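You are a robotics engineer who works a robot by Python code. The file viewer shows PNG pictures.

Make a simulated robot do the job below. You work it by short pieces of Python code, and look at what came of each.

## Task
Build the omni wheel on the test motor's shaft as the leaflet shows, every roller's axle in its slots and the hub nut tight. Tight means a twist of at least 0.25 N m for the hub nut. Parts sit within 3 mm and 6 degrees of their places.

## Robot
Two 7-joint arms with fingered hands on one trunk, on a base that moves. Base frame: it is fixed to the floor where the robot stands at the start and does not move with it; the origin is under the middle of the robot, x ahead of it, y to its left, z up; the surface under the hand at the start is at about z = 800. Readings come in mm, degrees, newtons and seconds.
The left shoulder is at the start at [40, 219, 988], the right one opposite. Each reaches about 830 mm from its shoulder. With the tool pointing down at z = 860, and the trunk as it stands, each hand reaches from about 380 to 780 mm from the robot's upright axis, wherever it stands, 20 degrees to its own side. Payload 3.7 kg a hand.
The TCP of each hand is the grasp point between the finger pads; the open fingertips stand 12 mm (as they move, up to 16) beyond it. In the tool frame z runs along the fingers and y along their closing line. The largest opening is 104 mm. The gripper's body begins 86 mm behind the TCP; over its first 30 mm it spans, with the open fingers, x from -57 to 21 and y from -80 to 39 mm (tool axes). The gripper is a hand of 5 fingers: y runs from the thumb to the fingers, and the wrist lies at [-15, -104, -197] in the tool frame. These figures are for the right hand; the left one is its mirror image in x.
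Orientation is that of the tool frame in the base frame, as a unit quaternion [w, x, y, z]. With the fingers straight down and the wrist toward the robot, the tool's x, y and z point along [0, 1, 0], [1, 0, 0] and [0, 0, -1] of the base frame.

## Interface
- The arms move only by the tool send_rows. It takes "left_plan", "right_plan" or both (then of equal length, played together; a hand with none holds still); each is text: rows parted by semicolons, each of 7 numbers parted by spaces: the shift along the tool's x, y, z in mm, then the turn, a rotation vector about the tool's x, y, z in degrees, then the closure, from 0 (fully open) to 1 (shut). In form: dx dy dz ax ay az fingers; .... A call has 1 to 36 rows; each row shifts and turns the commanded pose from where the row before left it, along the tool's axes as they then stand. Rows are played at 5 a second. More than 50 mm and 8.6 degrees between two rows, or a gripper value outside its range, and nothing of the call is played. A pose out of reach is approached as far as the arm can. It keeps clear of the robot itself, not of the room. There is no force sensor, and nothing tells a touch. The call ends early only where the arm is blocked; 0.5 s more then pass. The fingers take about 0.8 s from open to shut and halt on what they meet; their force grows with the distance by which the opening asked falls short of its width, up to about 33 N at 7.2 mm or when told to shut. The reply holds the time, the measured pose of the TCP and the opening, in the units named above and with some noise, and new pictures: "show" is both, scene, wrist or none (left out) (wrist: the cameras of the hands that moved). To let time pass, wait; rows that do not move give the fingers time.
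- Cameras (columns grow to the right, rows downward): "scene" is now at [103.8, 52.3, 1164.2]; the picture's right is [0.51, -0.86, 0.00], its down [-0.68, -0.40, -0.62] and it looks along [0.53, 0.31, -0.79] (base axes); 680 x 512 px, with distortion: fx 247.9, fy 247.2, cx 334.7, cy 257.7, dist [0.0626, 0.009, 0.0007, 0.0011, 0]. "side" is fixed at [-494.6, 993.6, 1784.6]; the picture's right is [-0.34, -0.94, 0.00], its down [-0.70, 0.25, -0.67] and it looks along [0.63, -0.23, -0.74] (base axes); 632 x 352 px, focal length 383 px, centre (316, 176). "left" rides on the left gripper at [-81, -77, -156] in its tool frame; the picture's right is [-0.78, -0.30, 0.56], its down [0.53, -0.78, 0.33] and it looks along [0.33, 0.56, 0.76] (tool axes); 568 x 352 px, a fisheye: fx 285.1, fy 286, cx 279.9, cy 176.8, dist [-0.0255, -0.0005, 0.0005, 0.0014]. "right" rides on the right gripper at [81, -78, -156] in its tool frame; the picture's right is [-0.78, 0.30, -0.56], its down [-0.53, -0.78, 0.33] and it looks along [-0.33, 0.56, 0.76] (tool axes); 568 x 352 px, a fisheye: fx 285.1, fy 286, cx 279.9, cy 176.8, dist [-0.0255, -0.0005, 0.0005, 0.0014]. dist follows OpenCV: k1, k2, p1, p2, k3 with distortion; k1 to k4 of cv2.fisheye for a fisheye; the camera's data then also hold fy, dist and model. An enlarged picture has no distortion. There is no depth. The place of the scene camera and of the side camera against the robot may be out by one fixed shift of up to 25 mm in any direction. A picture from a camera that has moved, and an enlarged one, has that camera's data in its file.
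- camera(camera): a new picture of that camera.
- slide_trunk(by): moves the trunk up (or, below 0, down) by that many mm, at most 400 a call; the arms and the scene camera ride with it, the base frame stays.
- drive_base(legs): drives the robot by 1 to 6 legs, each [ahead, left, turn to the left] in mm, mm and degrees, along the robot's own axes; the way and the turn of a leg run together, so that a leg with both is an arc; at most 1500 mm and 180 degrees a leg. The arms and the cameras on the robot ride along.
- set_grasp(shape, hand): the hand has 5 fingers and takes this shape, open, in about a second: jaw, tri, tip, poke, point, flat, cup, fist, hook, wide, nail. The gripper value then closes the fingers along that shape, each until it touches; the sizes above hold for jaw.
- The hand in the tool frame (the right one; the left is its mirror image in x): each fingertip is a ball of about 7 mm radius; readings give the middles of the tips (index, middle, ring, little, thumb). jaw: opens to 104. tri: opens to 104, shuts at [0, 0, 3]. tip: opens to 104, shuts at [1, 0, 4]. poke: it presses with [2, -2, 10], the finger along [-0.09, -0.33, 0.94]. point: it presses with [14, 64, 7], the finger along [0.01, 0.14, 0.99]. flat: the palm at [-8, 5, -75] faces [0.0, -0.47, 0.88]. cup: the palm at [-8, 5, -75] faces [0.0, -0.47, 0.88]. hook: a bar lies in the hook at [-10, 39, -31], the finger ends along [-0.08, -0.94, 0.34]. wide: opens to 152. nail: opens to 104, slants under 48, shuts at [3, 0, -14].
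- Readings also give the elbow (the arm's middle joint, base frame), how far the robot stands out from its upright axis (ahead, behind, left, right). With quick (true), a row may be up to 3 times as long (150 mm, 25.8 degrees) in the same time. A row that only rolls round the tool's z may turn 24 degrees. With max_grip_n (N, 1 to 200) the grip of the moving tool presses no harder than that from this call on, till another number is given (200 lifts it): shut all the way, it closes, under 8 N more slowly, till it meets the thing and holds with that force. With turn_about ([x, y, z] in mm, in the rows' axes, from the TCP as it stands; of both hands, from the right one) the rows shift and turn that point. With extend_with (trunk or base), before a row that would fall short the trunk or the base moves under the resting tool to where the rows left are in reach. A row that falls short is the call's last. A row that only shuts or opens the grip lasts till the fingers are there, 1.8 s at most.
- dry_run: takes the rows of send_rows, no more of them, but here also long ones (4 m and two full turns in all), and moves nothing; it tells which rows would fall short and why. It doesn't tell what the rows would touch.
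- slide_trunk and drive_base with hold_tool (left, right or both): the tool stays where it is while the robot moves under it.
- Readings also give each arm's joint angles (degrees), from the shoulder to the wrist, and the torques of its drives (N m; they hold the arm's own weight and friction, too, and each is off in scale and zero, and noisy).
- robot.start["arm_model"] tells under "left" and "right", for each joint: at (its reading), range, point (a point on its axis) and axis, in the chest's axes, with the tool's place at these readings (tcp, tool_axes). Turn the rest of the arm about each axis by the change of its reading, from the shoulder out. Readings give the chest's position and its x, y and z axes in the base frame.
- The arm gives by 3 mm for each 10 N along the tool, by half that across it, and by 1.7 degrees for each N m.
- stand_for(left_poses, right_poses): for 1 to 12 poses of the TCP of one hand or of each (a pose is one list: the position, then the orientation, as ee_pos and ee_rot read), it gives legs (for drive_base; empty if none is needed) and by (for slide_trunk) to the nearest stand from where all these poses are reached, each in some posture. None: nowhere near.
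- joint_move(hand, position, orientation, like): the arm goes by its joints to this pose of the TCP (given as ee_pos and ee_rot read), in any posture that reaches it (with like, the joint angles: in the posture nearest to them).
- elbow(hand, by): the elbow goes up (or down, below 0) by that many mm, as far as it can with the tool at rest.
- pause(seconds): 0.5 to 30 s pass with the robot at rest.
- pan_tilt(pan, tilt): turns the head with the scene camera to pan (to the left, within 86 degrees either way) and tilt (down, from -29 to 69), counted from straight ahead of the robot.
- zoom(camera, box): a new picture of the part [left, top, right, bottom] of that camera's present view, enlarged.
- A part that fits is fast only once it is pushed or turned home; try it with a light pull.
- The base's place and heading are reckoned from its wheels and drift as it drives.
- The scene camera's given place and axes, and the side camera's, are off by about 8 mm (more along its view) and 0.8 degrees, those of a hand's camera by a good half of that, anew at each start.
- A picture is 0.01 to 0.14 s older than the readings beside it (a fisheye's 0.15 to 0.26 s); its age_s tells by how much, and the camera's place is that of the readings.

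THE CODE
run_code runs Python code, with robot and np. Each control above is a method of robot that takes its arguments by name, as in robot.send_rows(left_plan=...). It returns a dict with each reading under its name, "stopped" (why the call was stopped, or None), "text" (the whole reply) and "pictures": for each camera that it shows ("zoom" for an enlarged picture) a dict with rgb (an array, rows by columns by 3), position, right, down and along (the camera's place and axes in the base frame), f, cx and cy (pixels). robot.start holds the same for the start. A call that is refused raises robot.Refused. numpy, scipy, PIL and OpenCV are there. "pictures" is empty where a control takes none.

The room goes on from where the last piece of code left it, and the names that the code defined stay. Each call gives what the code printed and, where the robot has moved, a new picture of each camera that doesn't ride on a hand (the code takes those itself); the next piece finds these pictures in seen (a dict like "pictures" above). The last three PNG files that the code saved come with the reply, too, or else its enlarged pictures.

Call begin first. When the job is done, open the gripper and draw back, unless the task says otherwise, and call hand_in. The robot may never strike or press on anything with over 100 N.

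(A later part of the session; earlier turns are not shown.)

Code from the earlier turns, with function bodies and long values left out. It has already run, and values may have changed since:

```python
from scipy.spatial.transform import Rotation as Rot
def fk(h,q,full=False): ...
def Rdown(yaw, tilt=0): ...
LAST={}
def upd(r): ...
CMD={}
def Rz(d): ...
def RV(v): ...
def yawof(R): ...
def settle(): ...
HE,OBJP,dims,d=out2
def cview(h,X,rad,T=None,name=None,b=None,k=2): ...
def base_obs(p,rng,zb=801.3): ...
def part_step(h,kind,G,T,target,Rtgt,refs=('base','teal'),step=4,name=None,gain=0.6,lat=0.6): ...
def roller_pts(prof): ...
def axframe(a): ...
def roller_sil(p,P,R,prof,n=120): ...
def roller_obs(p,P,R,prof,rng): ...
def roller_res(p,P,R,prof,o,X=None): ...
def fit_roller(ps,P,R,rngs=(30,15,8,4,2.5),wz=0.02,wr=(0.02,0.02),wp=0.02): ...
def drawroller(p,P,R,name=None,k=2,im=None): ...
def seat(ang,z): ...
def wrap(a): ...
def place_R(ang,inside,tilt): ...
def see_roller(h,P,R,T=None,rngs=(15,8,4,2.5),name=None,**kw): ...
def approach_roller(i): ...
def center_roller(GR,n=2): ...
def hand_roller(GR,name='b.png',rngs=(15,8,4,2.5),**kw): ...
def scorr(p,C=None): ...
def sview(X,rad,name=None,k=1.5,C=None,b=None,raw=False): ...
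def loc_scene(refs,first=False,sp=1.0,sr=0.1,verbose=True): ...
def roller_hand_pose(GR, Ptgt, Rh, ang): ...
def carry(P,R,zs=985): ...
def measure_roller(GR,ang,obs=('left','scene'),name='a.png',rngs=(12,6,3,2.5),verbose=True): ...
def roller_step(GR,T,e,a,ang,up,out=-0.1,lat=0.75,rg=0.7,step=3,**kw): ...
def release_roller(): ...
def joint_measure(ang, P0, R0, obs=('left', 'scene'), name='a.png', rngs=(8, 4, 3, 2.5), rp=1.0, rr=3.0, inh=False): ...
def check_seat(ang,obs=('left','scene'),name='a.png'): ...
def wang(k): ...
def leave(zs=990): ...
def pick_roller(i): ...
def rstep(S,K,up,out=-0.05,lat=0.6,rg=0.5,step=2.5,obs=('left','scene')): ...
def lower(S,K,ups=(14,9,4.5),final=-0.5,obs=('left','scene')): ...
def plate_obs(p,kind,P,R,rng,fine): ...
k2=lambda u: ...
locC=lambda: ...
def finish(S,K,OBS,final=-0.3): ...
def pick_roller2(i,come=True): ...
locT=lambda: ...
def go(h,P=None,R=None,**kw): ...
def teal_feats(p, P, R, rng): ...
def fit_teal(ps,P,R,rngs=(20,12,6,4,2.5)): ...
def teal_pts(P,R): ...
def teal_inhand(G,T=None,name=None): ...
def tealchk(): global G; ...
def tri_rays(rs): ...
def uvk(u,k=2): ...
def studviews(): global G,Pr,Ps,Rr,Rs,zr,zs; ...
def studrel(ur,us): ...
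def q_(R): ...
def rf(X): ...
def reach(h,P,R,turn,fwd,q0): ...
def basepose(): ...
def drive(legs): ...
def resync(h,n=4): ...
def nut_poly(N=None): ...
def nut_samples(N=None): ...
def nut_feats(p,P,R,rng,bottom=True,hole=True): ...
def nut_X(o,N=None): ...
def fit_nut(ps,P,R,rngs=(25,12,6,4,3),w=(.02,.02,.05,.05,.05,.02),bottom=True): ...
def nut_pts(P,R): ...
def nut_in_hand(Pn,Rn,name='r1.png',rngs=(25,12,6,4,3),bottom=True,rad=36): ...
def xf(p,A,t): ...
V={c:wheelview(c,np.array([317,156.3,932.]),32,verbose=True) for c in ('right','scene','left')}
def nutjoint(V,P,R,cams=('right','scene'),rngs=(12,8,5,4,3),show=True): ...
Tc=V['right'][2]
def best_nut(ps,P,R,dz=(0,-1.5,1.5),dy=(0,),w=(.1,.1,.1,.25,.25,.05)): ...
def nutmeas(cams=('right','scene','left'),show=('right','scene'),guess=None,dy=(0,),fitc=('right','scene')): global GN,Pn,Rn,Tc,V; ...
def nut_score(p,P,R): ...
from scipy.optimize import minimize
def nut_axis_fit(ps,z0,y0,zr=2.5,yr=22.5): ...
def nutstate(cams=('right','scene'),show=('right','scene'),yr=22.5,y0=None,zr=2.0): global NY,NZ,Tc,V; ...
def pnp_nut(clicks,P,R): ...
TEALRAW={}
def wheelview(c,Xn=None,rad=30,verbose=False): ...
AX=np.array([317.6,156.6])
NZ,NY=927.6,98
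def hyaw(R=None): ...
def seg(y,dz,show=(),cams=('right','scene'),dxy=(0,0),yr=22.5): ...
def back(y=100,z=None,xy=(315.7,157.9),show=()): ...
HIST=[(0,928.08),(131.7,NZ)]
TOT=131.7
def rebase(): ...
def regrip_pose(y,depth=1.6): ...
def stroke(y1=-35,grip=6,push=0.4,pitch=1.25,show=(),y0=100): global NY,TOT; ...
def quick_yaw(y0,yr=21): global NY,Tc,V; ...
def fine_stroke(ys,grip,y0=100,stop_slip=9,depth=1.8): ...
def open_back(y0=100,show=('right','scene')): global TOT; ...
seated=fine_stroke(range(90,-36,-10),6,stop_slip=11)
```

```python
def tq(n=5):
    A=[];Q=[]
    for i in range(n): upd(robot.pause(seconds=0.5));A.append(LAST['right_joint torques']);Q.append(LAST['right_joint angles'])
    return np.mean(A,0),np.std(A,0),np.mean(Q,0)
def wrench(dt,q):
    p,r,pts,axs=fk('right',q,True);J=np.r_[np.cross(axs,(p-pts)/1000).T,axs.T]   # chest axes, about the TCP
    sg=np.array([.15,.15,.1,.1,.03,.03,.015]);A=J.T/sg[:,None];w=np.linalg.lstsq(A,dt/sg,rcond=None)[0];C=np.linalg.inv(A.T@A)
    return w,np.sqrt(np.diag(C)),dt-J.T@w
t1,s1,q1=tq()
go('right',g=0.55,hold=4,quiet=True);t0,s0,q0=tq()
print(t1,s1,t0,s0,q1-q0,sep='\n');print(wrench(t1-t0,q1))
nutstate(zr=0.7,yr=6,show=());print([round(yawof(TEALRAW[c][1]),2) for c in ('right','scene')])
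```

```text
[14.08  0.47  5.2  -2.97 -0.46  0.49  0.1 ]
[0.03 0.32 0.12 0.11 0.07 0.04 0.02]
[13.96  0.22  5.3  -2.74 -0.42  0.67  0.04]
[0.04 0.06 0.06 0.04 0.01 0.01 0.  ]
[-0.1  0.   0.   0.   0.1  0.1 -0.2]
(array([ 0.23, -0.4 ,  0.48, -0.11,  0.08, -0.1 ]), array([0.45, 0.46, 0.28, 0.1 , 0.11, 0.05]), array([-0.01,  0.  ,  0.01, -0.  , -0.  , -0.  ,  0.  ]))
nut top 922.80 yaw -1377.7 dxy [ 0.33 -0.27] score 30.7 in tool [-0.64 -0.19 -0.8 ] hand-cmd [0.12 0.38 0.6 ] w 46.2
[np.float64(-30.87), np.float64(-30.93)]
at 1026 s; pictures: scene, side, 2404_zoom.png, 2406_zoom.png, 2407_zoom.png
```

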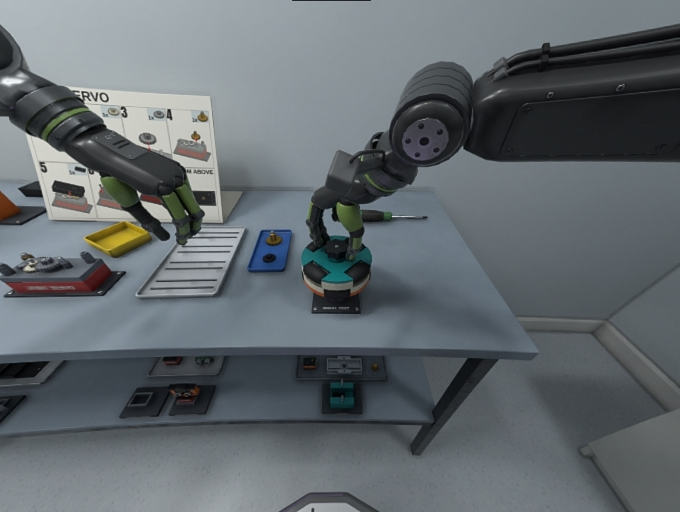

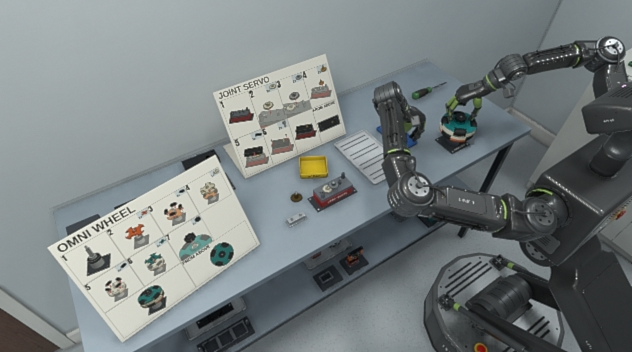

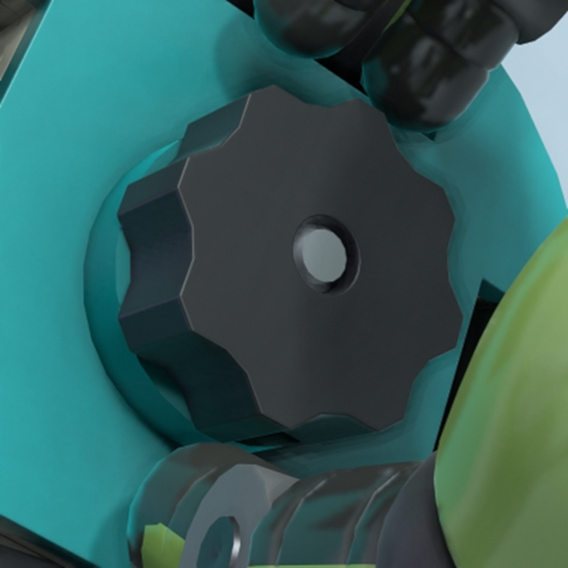

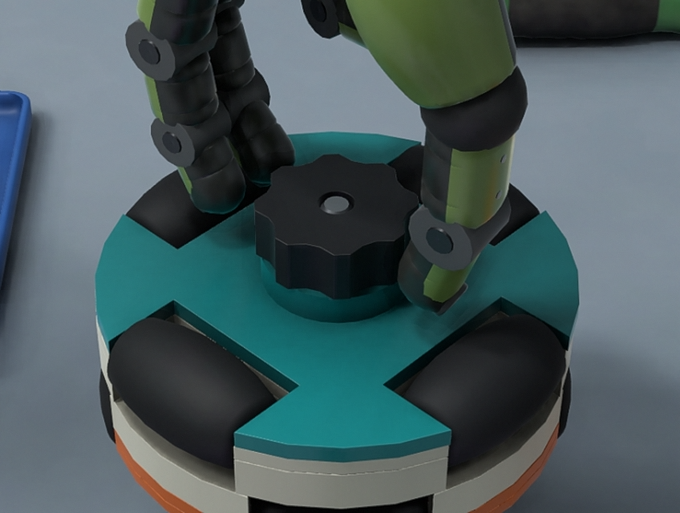

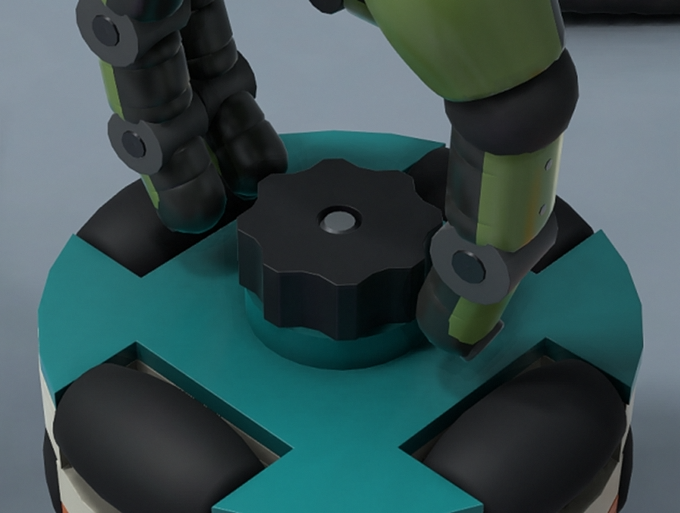

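```python
NC=np.array([317.9,156.4]);NZ=922.9
rebase();go('right',regrip_pose(95,2.6)[0],Rdown(95),g=0.5,astep=6,quiet=True);settle()
BASE={}
for y in range(90,34,-5):
    go('right',None,Rdown(y),astep=2.5,quiet=True);BASE[y]=tq(2)
print({y:v[0].round(2).tolist() for y,v in BASE.items()})
go('right',None,Rdown(95),astep=6,quiet=True);settle();nutstate(zr=0.7,yr=6,show=());NZ=922.9
rebase();go('right',*regrip_pose(90,2.6),step=1.5,astep=2.5,quiet=True);settle()
go('right',g=1.0,hold=4,max_grip_n=22,quiet=True)
def twist(y,n=2):
    t,s,q=tq(n);w,sd,res=wrench(t-BASE[y][0],q);x,sc=quick_yaw(NY-2,yr=8)
    print(f'hand {y} nut {NY:.1f} (abs {NY+yawof(TEALRAW["right"][1])+30.15:.1f}) teal {yawof(TEALRAW["right"][1]):.2f} twist {-w[5]:.2f} F',w[:3].round(1),'dJ7',round((t-BASE[y][0])[6],3),'w',LAST['right_width'],'dq',(q-BASE[y][2]).round(1));return -w[5]
twist(90)
for y in range(85,59,-5):
    go('right',None,Rdown(y),astep=1.7,quiet=True)
    if twist(y)>0.42: break
nutstate(zr=0.7,yr=6);print(LAST['right_fingertips'])
```

```text
rebase rot [-0.16  0.32  0.59]
{90: [14.99, 0.48, 5.81, -1.9, 0.04, 0.73, 0.03], 85: [14.74, -0.05, 5.8, -1.99, -0.05, 0.76, 0.03], 80: [14.5, 0.15, 5.68, -2.2, -0.12, 0.76, 0.04], 75: [14.06, 0.54, 5.6, -2.42, -0.2, 0.76, 0.04], 70: [13.92, 0.2, 5.5, -2.5, -0.28, 0.74, 0.04], 65: [13.9, 0.32, 5.4, -2.68, -0.36, 0.72, 0.04], 60: [13.68, 0.24, 5.24, -2.89, -0.44, 0.66, 0.04], 55: [13.57, 0.31, 5.1, -2.97, -0.5, 0.62, 0.04], 50: [13.42, 0.79, 4.94, -3.08, -0.56, 0.54, 0.04], 45: [13.31, 0.24, 4.82, -3.1, -0.62, 0.47, 0.04], 40: [13.28, 0.7, 4.69, -3.31, -0.67, 0.39, 0.04], 35: [13.04, 0.89, 4.46, -3.4, -0.7, 0.3, 0.04]}
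nut top 922.96 yaw -1377.4 dxy [ 0.15 -0.13] score 30.3 in tool [ 0.68 -0.4  -2.46] hand-cmd [0.68 0.83 0.21] w 50.2
   rebase rot [-0.12 -0.34 -0.42]
hand 90 nut -1377.6 (abs -1378.3) teal -30.81 twist 0.02 F [0.4 0.7 0.4] dJ7 0.025 w 29.1 dq [-0.3  0.5  0.4  0.5  0.   0.2 -0.4]
hand 85 nut -1377.9 (abs -1378.6) teal -30.79 twist -0.09 F [ 1.6  0.  -2.1] dJ7 0.01 w 28.8 dq [ 0.3  0.3 -0.7  0.2  1.   0.5 -1.3]
hand 80 nut -1383.9 (abs -1384.8) teal -31.04 twist 0.14 F [-1.1 -1.2 -2.8] dJ7 0.1 w 29.0 dq [ 0.3  0.2 -0.8  0.3  0.8  0.8 -0.9]
hand 75 nut -1389.3 (abs -1390.4) teal -31.29 twist 0.26 F [-0.7 -0.1 -0.1] dJ7 0.125 w 29.0 dq [-0.8  0.4  0.4 -0.2  0.6 -0.1 -1.2]
hand 70 nut -1393.8 (abs -1395.1) teal -31.44 twist 0.12 F [ 0.8 -0.3  0.3] dJ7 0.09 w 28.9 dq [ 0.5  0.1 -0.9 -0.3  1.9  0.8 -1.6]
hand 65 nut -1397.3 (abs -1398.9) teal -31.82 twist 0.19 F [ 0.2 -0.2  0.1] dJ7 0.13 w 28.8 dq [ 0.6  0.  -1.  -0.2  1.7  0.9 -1.7]
hand 60 nut -1400.7 (abs -1402.6) teal -32.03 twist 0.26 F [ 0.3 -0.6  0.1] dJ7 0.12 w 29.2 dq [-0.4  0.3  0.2 -0.5  1.5  0.1 -2. ]
nut top 922.72 yaw -1401.2 dxy [ 0.42 -0.35] score 30.4 in tool [-0.7   1.24 -2.16] hand-cmd [-0.89 -0.6   0.26] w 29.2
[[9.5, 22.3, 4.5], [-8.5, 23.4, 3.5], [-24.9, -4.3, -66.2], [-37.6, -6.0, -70.3], [-0.1, -23.0, 3.2]]
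at 1068 s; pictures: scene, side, r1.png, s1.png
```

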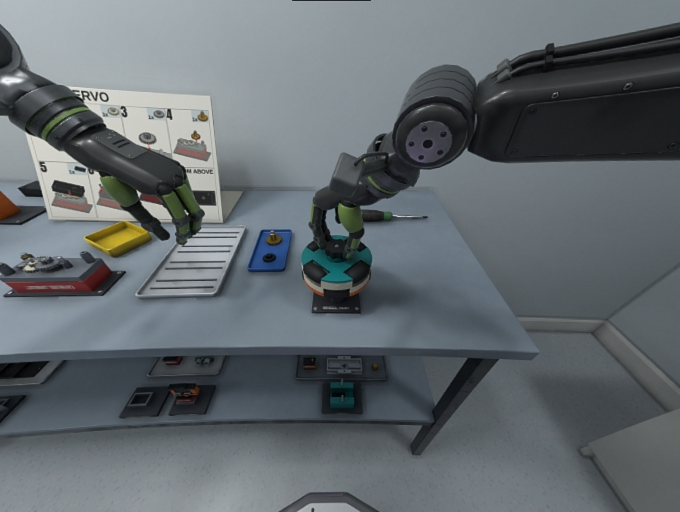

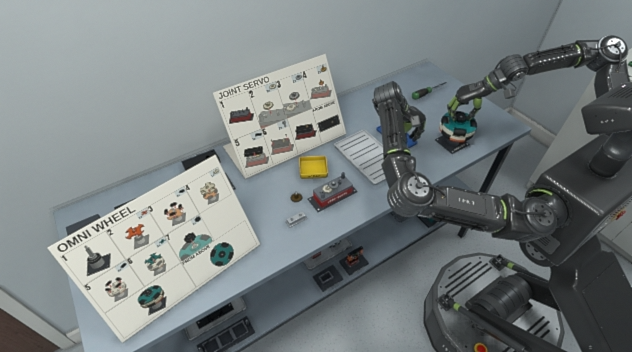

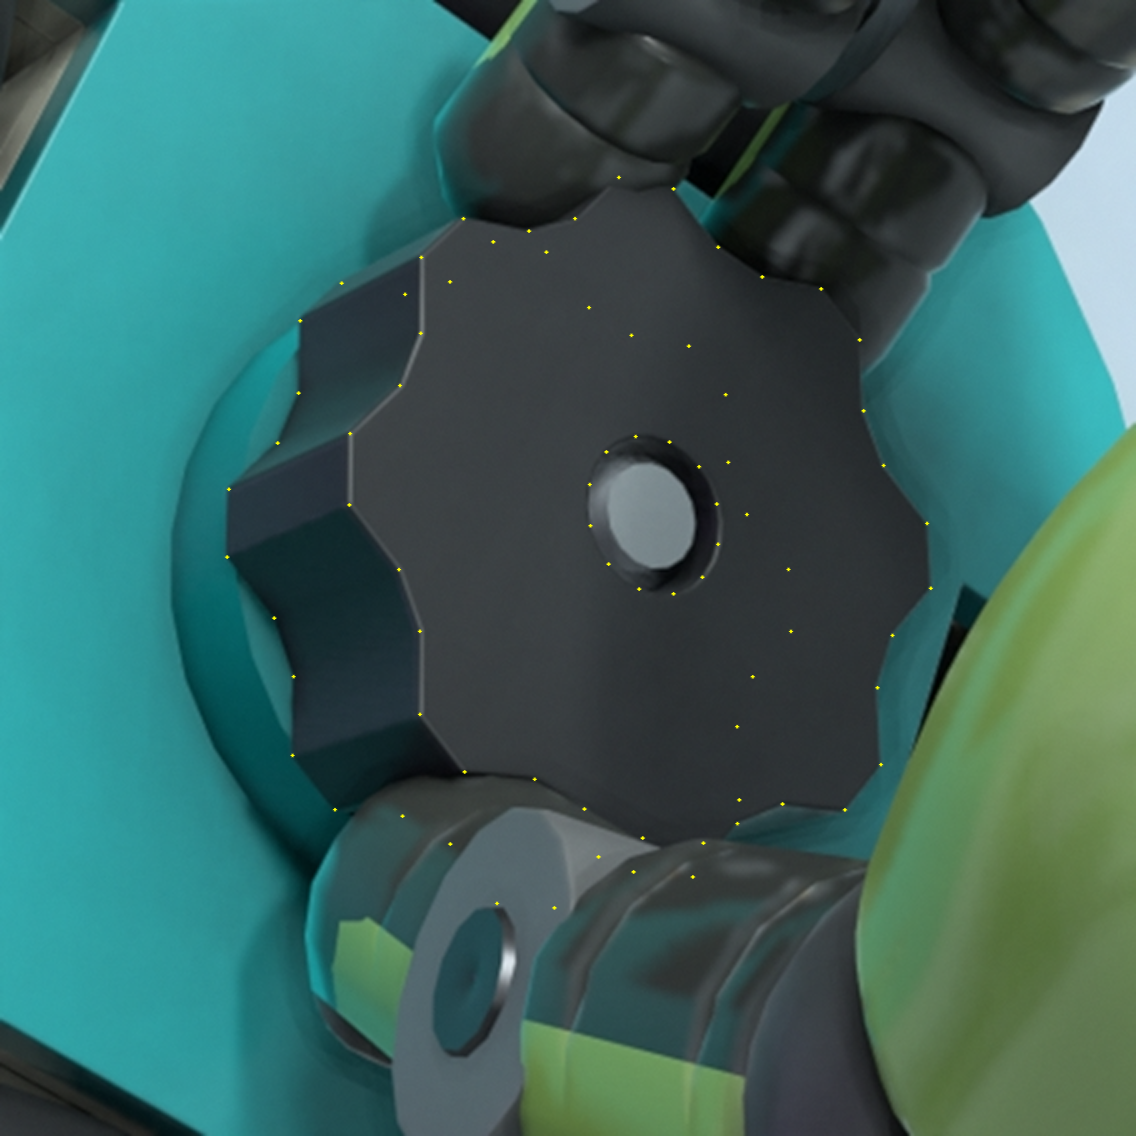

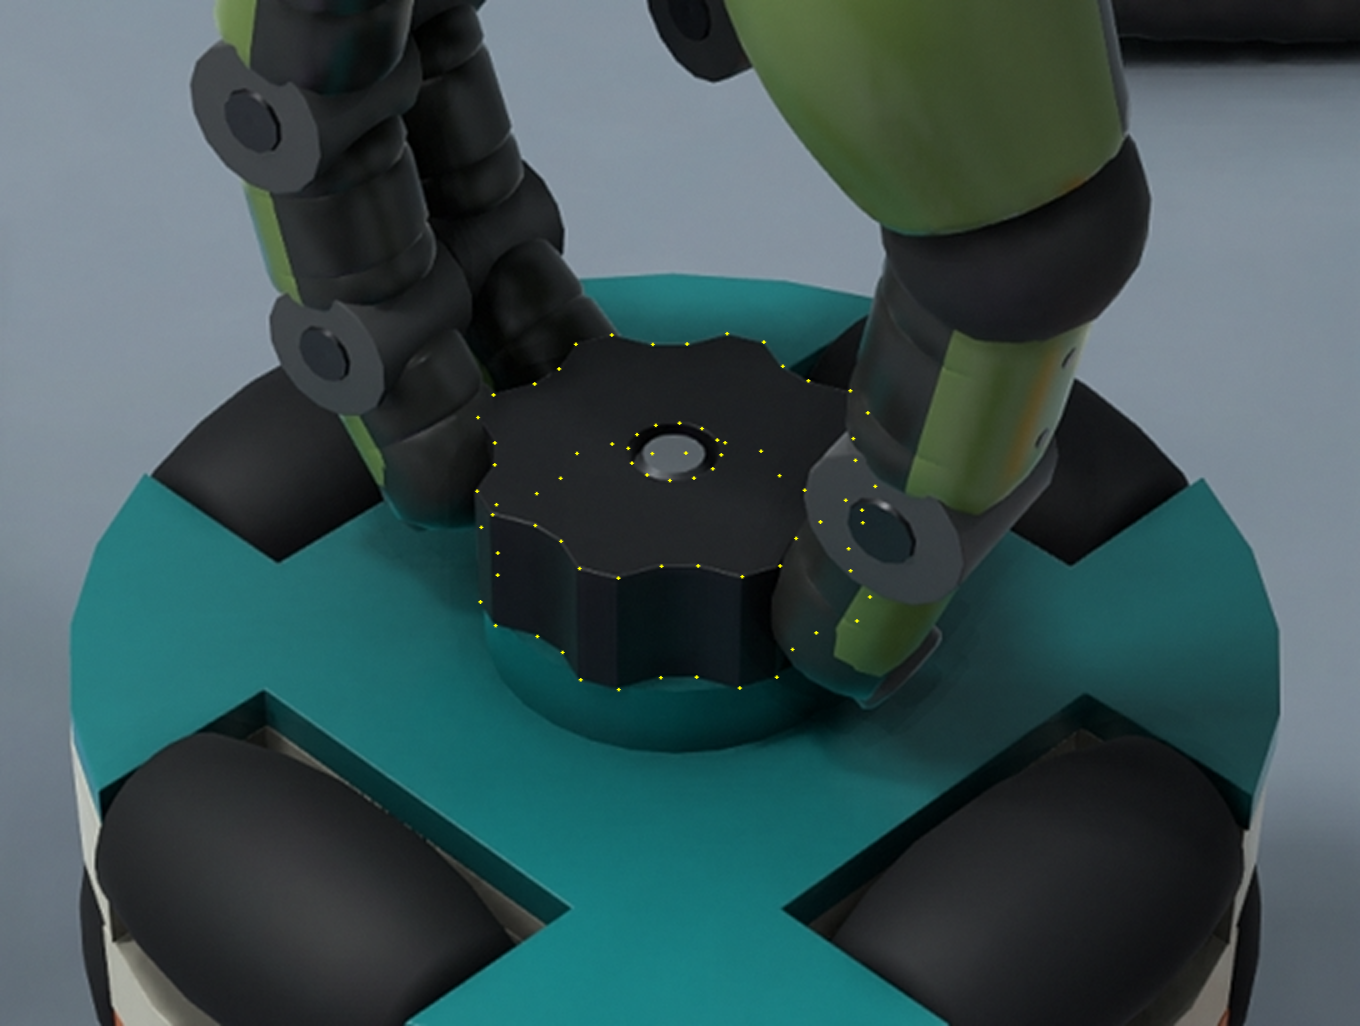

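```python
ps=sview(np.array([317,156,885.]),66,'s1.png',k=2)
pl=cview('left',np.array([317,156,885.]),66,name='l1.png')
pr=cview('right',np.array([317,156,895.]),66,name='r1.png')
```

```text
at 1068 s; pictures: s1.png, l1.png, r1.png
```

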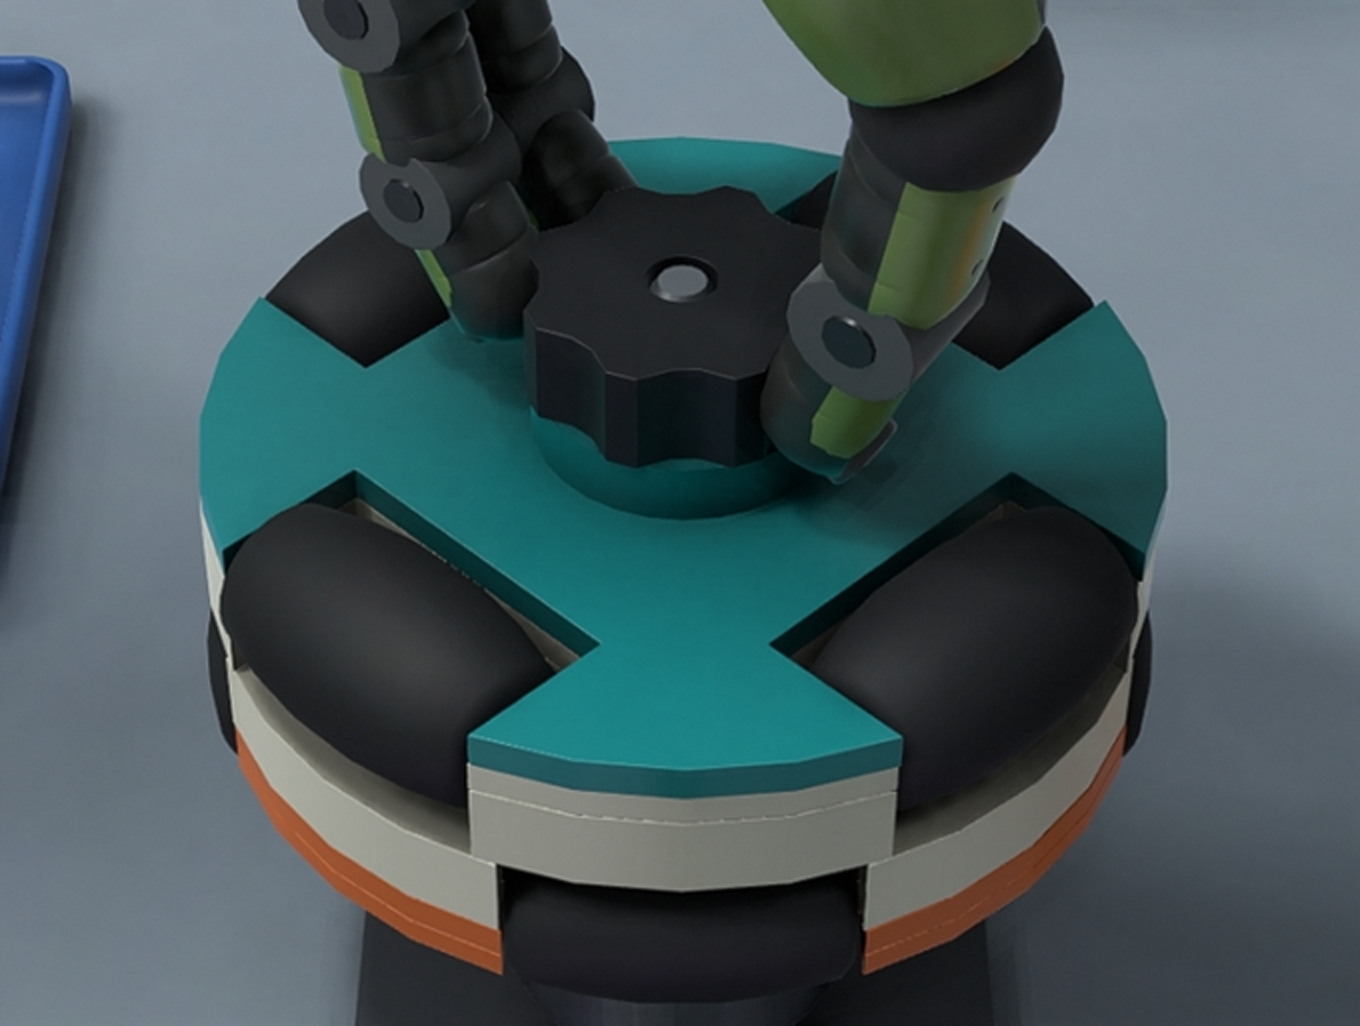

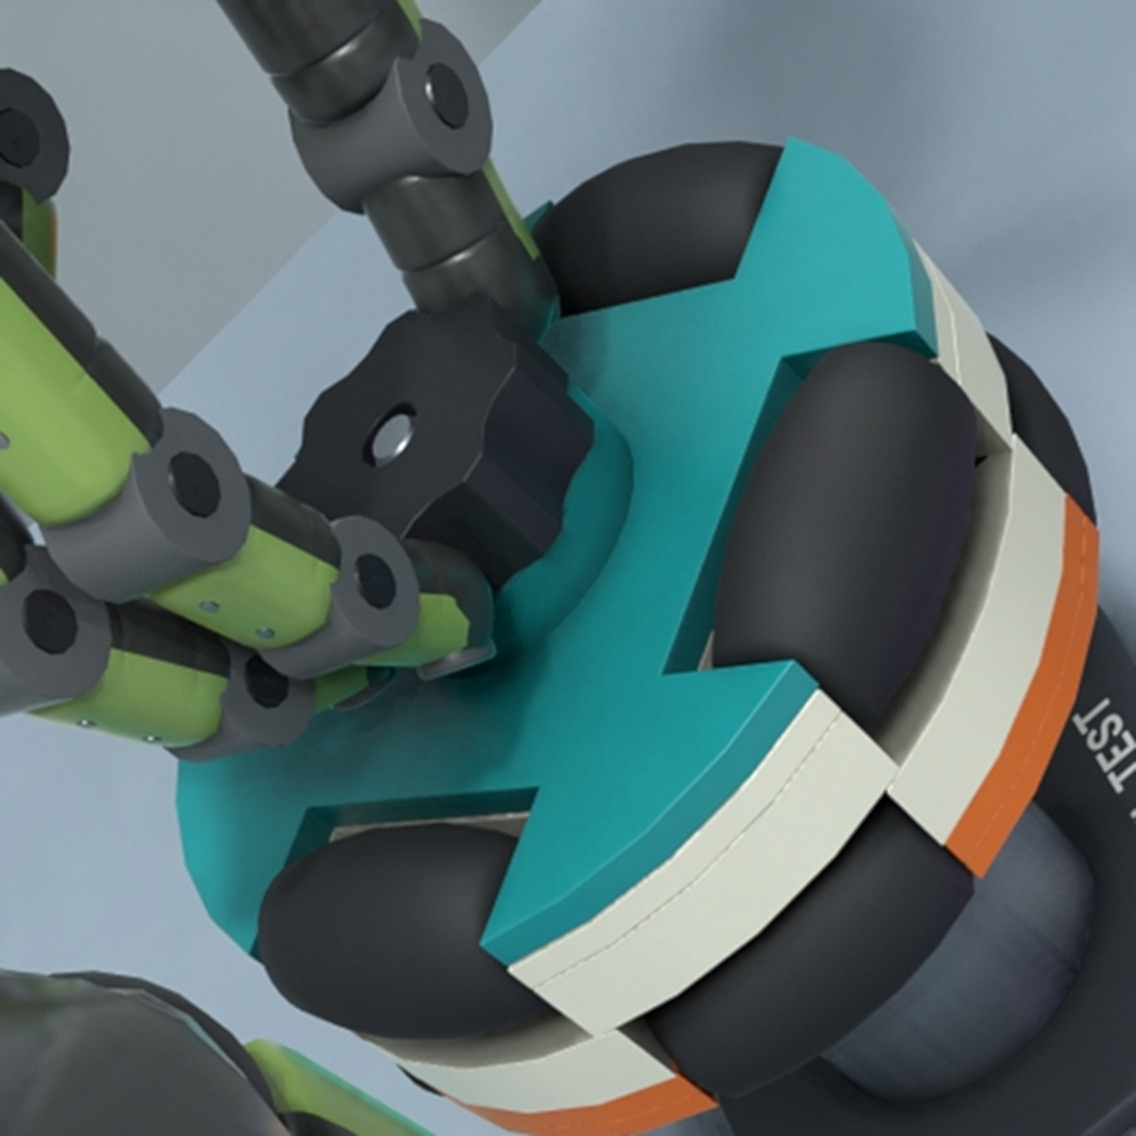

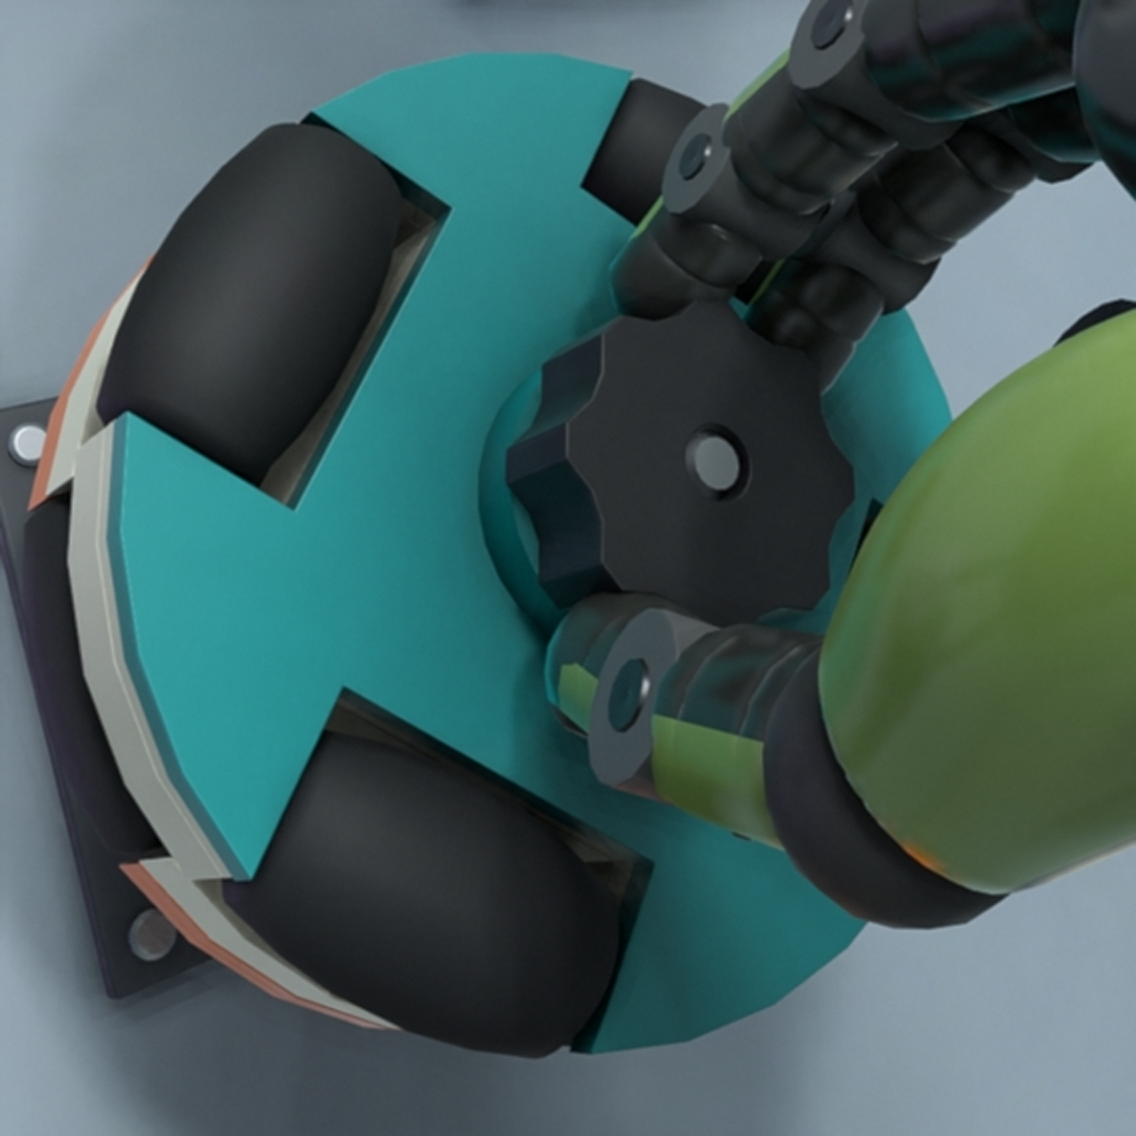

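```python
for y in range(55,34,-5):
    go('right',None,Rdown(y),astep=1.7,quiet=True)
    if twist(y,3)>0.5: break
t1,s1,q1=tq(4)
go('right',g=0.52,hold=4,quiet=True);t0,s0,q0=tq(3)
print(t1,s1,t0,s0,q1-q0,sep='\n');print(wrench(t1-t0,q1))
nutstate(zr=0.7,yr=6);print([round(yawof(TEALRAW[c][1]),2) for c in ('right','scene')])
```

```text
hand 55 nut -1408.4 (abs -1410.6) teal -32.39 twist 0.27 F [ 1.7 -2.2 -1.3] dJ7 0.078 w 29.4 dq [-0.5  0.5  0.1 -0.4  1.4  0.5 -2.2]
hand 50 nut -1410.8 (abs -1413.5) teal -32.85 twist 0.41 F [ 0.4 -2.8 -1.1] dJ7 0.048 w 29.4 dq [-0.1  0.6 -0.1  0.2  0.6  0.6 -1. ]
hand 45 nut -1414.8 (abs -1417.9) teal -33.28 twist 0.32 F [ 0.  -4.7  0.5] dJ7 0.085 w 29.4 dq [ 1.  -0.1 -1.3 -0.   1.4  1.5 -1.2]
hand 40 nut -1419.2 (abs -1422.8) teal -33.79 twist 0.41 F [-0.2 -2.6  0.4] dJ7 0.133 w 29.4 dq [ 1.1 -0.1 -1.4  0.3  0.7  1.8 -0.4]
hand 35 nut -1422.9 (abs -1427.1) teal -34.35 twist 0.44 F [-0.7 -2.8 -0.1] dJ7 0.147 w 29.4 dq [ 0.3  0.4 -0.6  0.4  0.4  1.4 -0.9]
[13.03  1.52  3.31 -3.31 -0.53 -0.59  0.19]
[0.04 0.15 0.07 0.05 0.01 0.04 0.01]
[13.17  0.93  4.47 -3.4  -0.7   0.32  0.05]
[0.   0.08 0.02 0.02 0.   0.   0.  ]
[-0.1   0.1   0.1   0.   -0.    0.29 -0.53]
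(array([-0.86, -2.36, -0.28, -0.2 ,  0.05, -0.41]), array([0.42, 0.49, 0.29, 0.1 , 0.1 , 0.05]), array([ 0.08, -0.03, -0.04,  0.  ,  0.  ,  0.  , -0.  ]))
nut top 922.87 yaw -1423.4 dxy [ 0.31 -0.21] score 23.9 in tool [-0.01  1.86 -2.54] hand-cmd [-1.23 -0.87  0.02] w 50.9
[np.float64(-34.69), np.float64(-34.91)]
at 1085 s; pictures: scene, side, r1.png, s1.png
```

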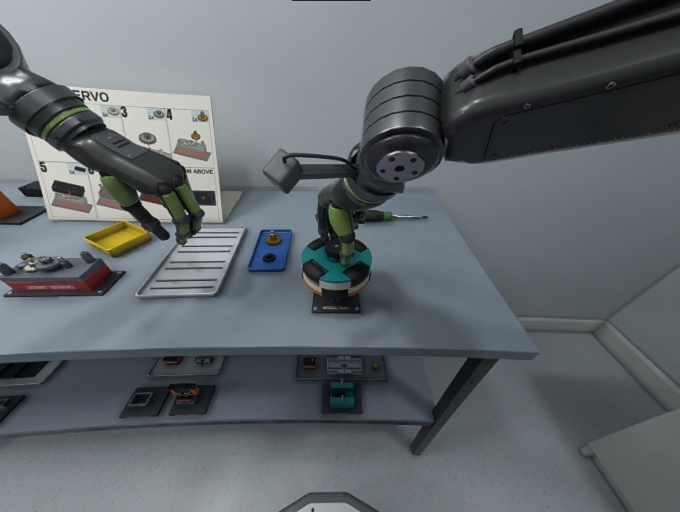

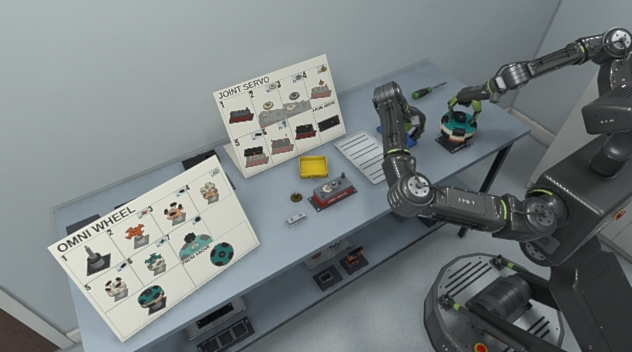

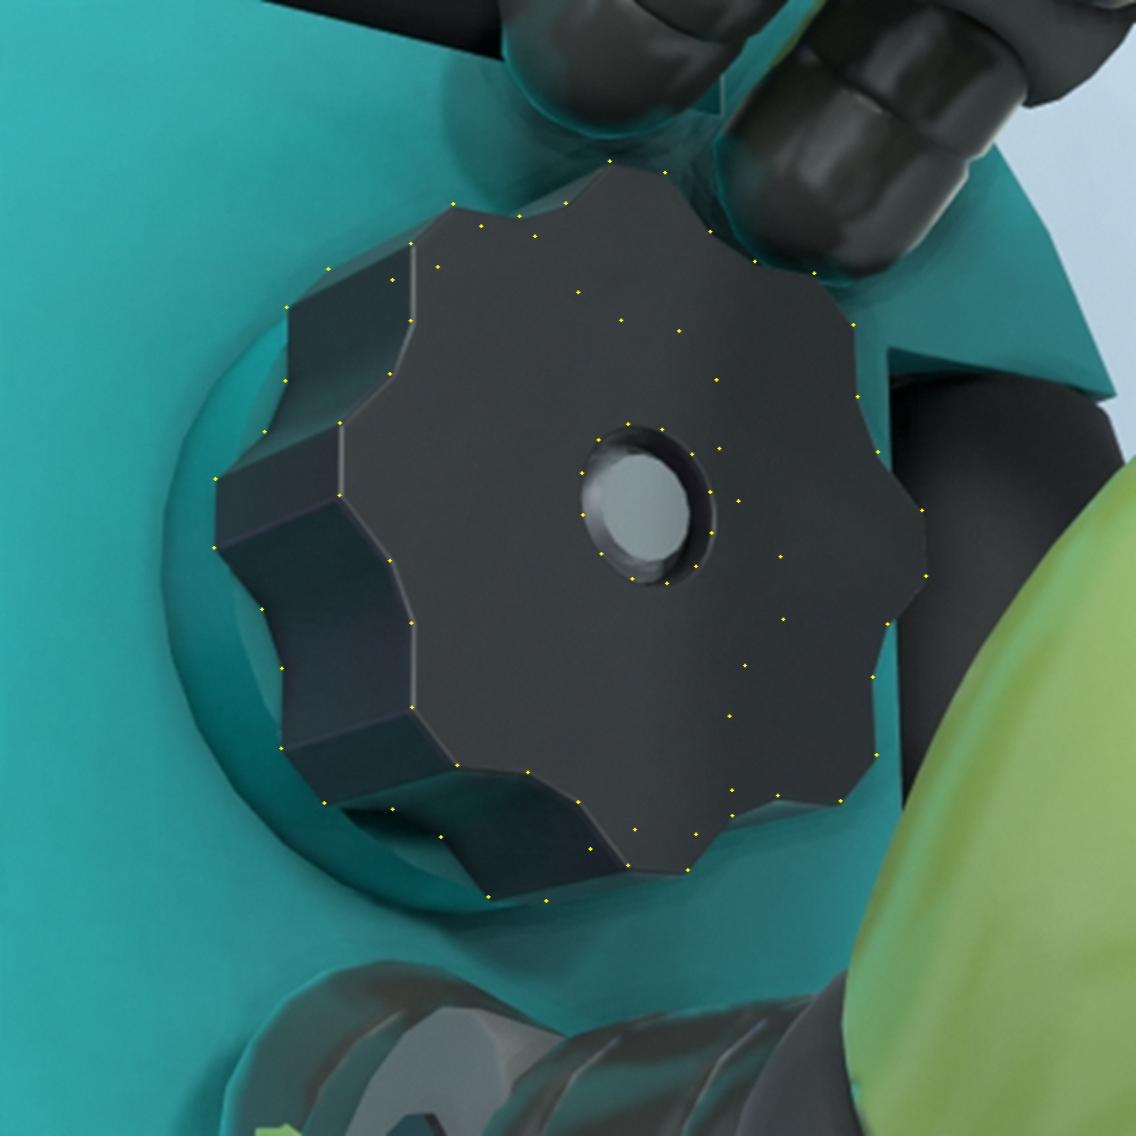

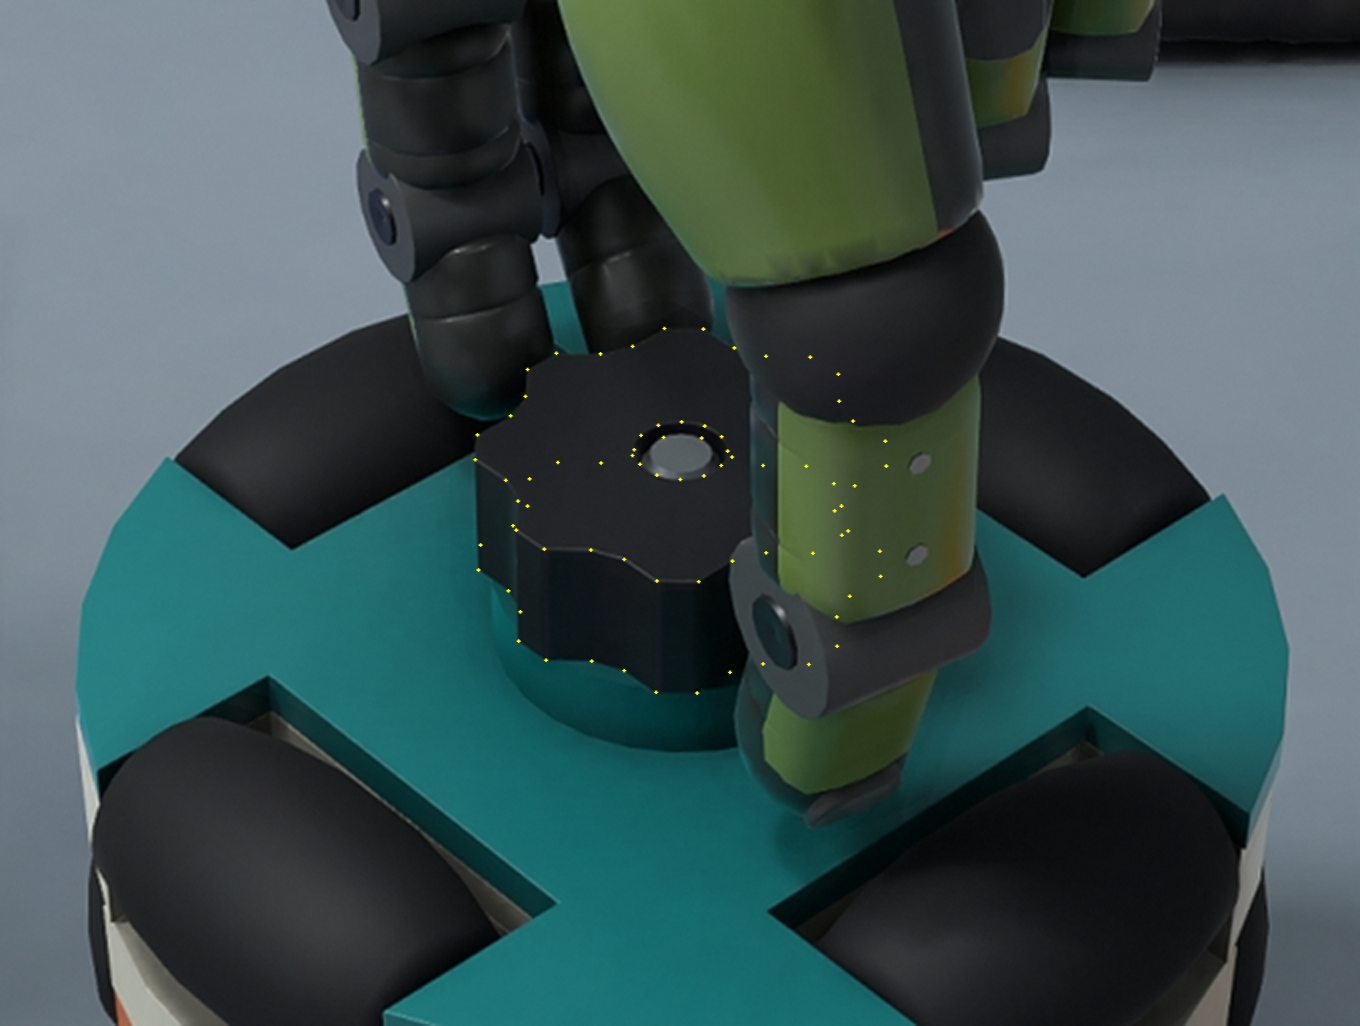

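```python
pa,ra=fk('right',q1);pb,rb=fk('right',q0);print('deflection mm',pa-pb,'deg',np.degrees(Rot.from_matrix(ra@rb.T).as_rotvec()))
rng=np.random.default_rng(0);Wz=[-wrench((t1-t0)*(1+0.07*rng.standard_normal(7))+rng.standard_normal(7)*[.15,.25,.1,.1,.02,.03,.015],q1)[0][5] for i in range(400)]
print(np.mean(Wz),np.std(Wz),np.percentile(Wz,[2,98]))
p,r,pts,axs=fk('right',q1,True);print(np.r_[np.cross(axs,(p-pts)/1000).T,axs.T].T.round(3))
```

```text
deflection mm [-0.04  0.81  0.24] deg [ 0.08 -0.09  0.57]
0.41690522975209177 0.07892501052789401 [0.26 0.57]
[[ 0.07 -0.    0.42  0.   -1.   -0.  ]
 [ 0.15 -0.26  0.13  0.68  0.   -0.73]
 [-0.09  0.3   0.31  0.66 -0.44  0.61]
 [-0.35  0.03 -0.23 -0.48  0.37  0.79]
 [-0.17  0.04 -0.07  0.3   0.92 -0.25]
 [-0.01  0.21  0.06  0.83 -0.12  0.55]
 [-0.    0.04  0.01  0.56  0.23 -0.8 ]]
at 1085 s; pictures: none, as the robot has not moved
```

```python
go('right',CMD['right'][0]+[1.0,0.6,0.3],Rdown(95),g=0.5,astep=6,quiet=True);settle()
OBJP['teal']=(OBJP['teal'][0],Rz(-34.8));NY-=4.65     # wheel frame follows the wheel's present angle
nutstate(zr=0.7,yr=6,show=());NZ=922.9;n_before=NY+yawof(TEALRAW['right'][1])+34.8;rel_before=NY
rebase();go('right',*regrip_pose(90,2.6),step=1.5,astep=2.5,quiet=True);settle()
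x,s=quick_yaw(NY,yr=4);print('in tool',Tc[1].T@(np.array([*NC,NZ])-Tc[0]),NY)
go('right',g=1.0,hold=4,max_grip_n=28,quiet=True)
go('right',None,Rdown(68),astep=2.2,quiet=True)
t1,s1,q1=tq(2);T1=wheelview('right')[2];T1=(T1[0],Rz(yawof(TEALRAW['right'][1])+34.8)@T1[1])
go('right',g=0.52,hold=3,quiet=True);t0,s0,q0=tq(3)
print(t1,s1,t0,s0,q1-q0,sep='\n');print(wrench(t1-t0,q1))
pa,ra=fk('right',q1);pb,rb=fk('right',q0);print('deflection mm',pa-pb,'deg',np.degrees(Rot.from_matrix(ra@rb.T).as_rotvec()))
NY-=12;nutstate(zr=0.7,yr=16);print('nut turned on the wheel',rel_before-NY,[round(yawof(TEALRAW[c][1]),2) for c in ('right','scene')])
```

```text
nut top 923.09 yaw -1428.3 dxy [ 0.23 -0.2 ] score 31.4 in tool [ 1.55  0.54 -3.4 ] hand-cmd [ 0.7  -0.73 -0.92] w 52.2
   rebase rot [-0.09  0.23 -0.77]
in tool [-0.99  0.7  -1.57] -1428.6037586245577
[13.5   0.98  4.1  -3.25 -0.72  0.46  0.27]
[0.53 0.75 0.13 0.06 0.09 0.09 0.02]
[14.03  0.09  5.44 -2.54 -0.3   0.75  0.04]
[0.04 0.14 0.01 0.04 0.01 0.   0.  ]
[-0.25 -0.05  0.25 -0.4   0.55 -0.1  -1.1 ]
(array([ 1.33, -1.45, -2.36,  0.16, -0.2 , -0.46]), array([0.47, 0.45, 0.28, 0.1 , 0.11, 0.05]), array([ 0.16, -0.04, -0.09,  0.  ,  0.01,  0.01, -0.  ]))
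deflection mm [0.54 0.5  0.51] deg [0.05 0.02 0.62]
nut top 922.97 yaw -1442.6 dxy [ 0.16 -0.12] score 32.3 in tool [-1.71  0.91 -3.14] hand-cmd [-1.84  0.15 -0.48] w 51.0
nut turned on the wheel 14.287865223992185 [np.float64(-35.79), np.float64(-35.71)]
at 1099 s; pictures: scene, side, r1.png, s1.png
```

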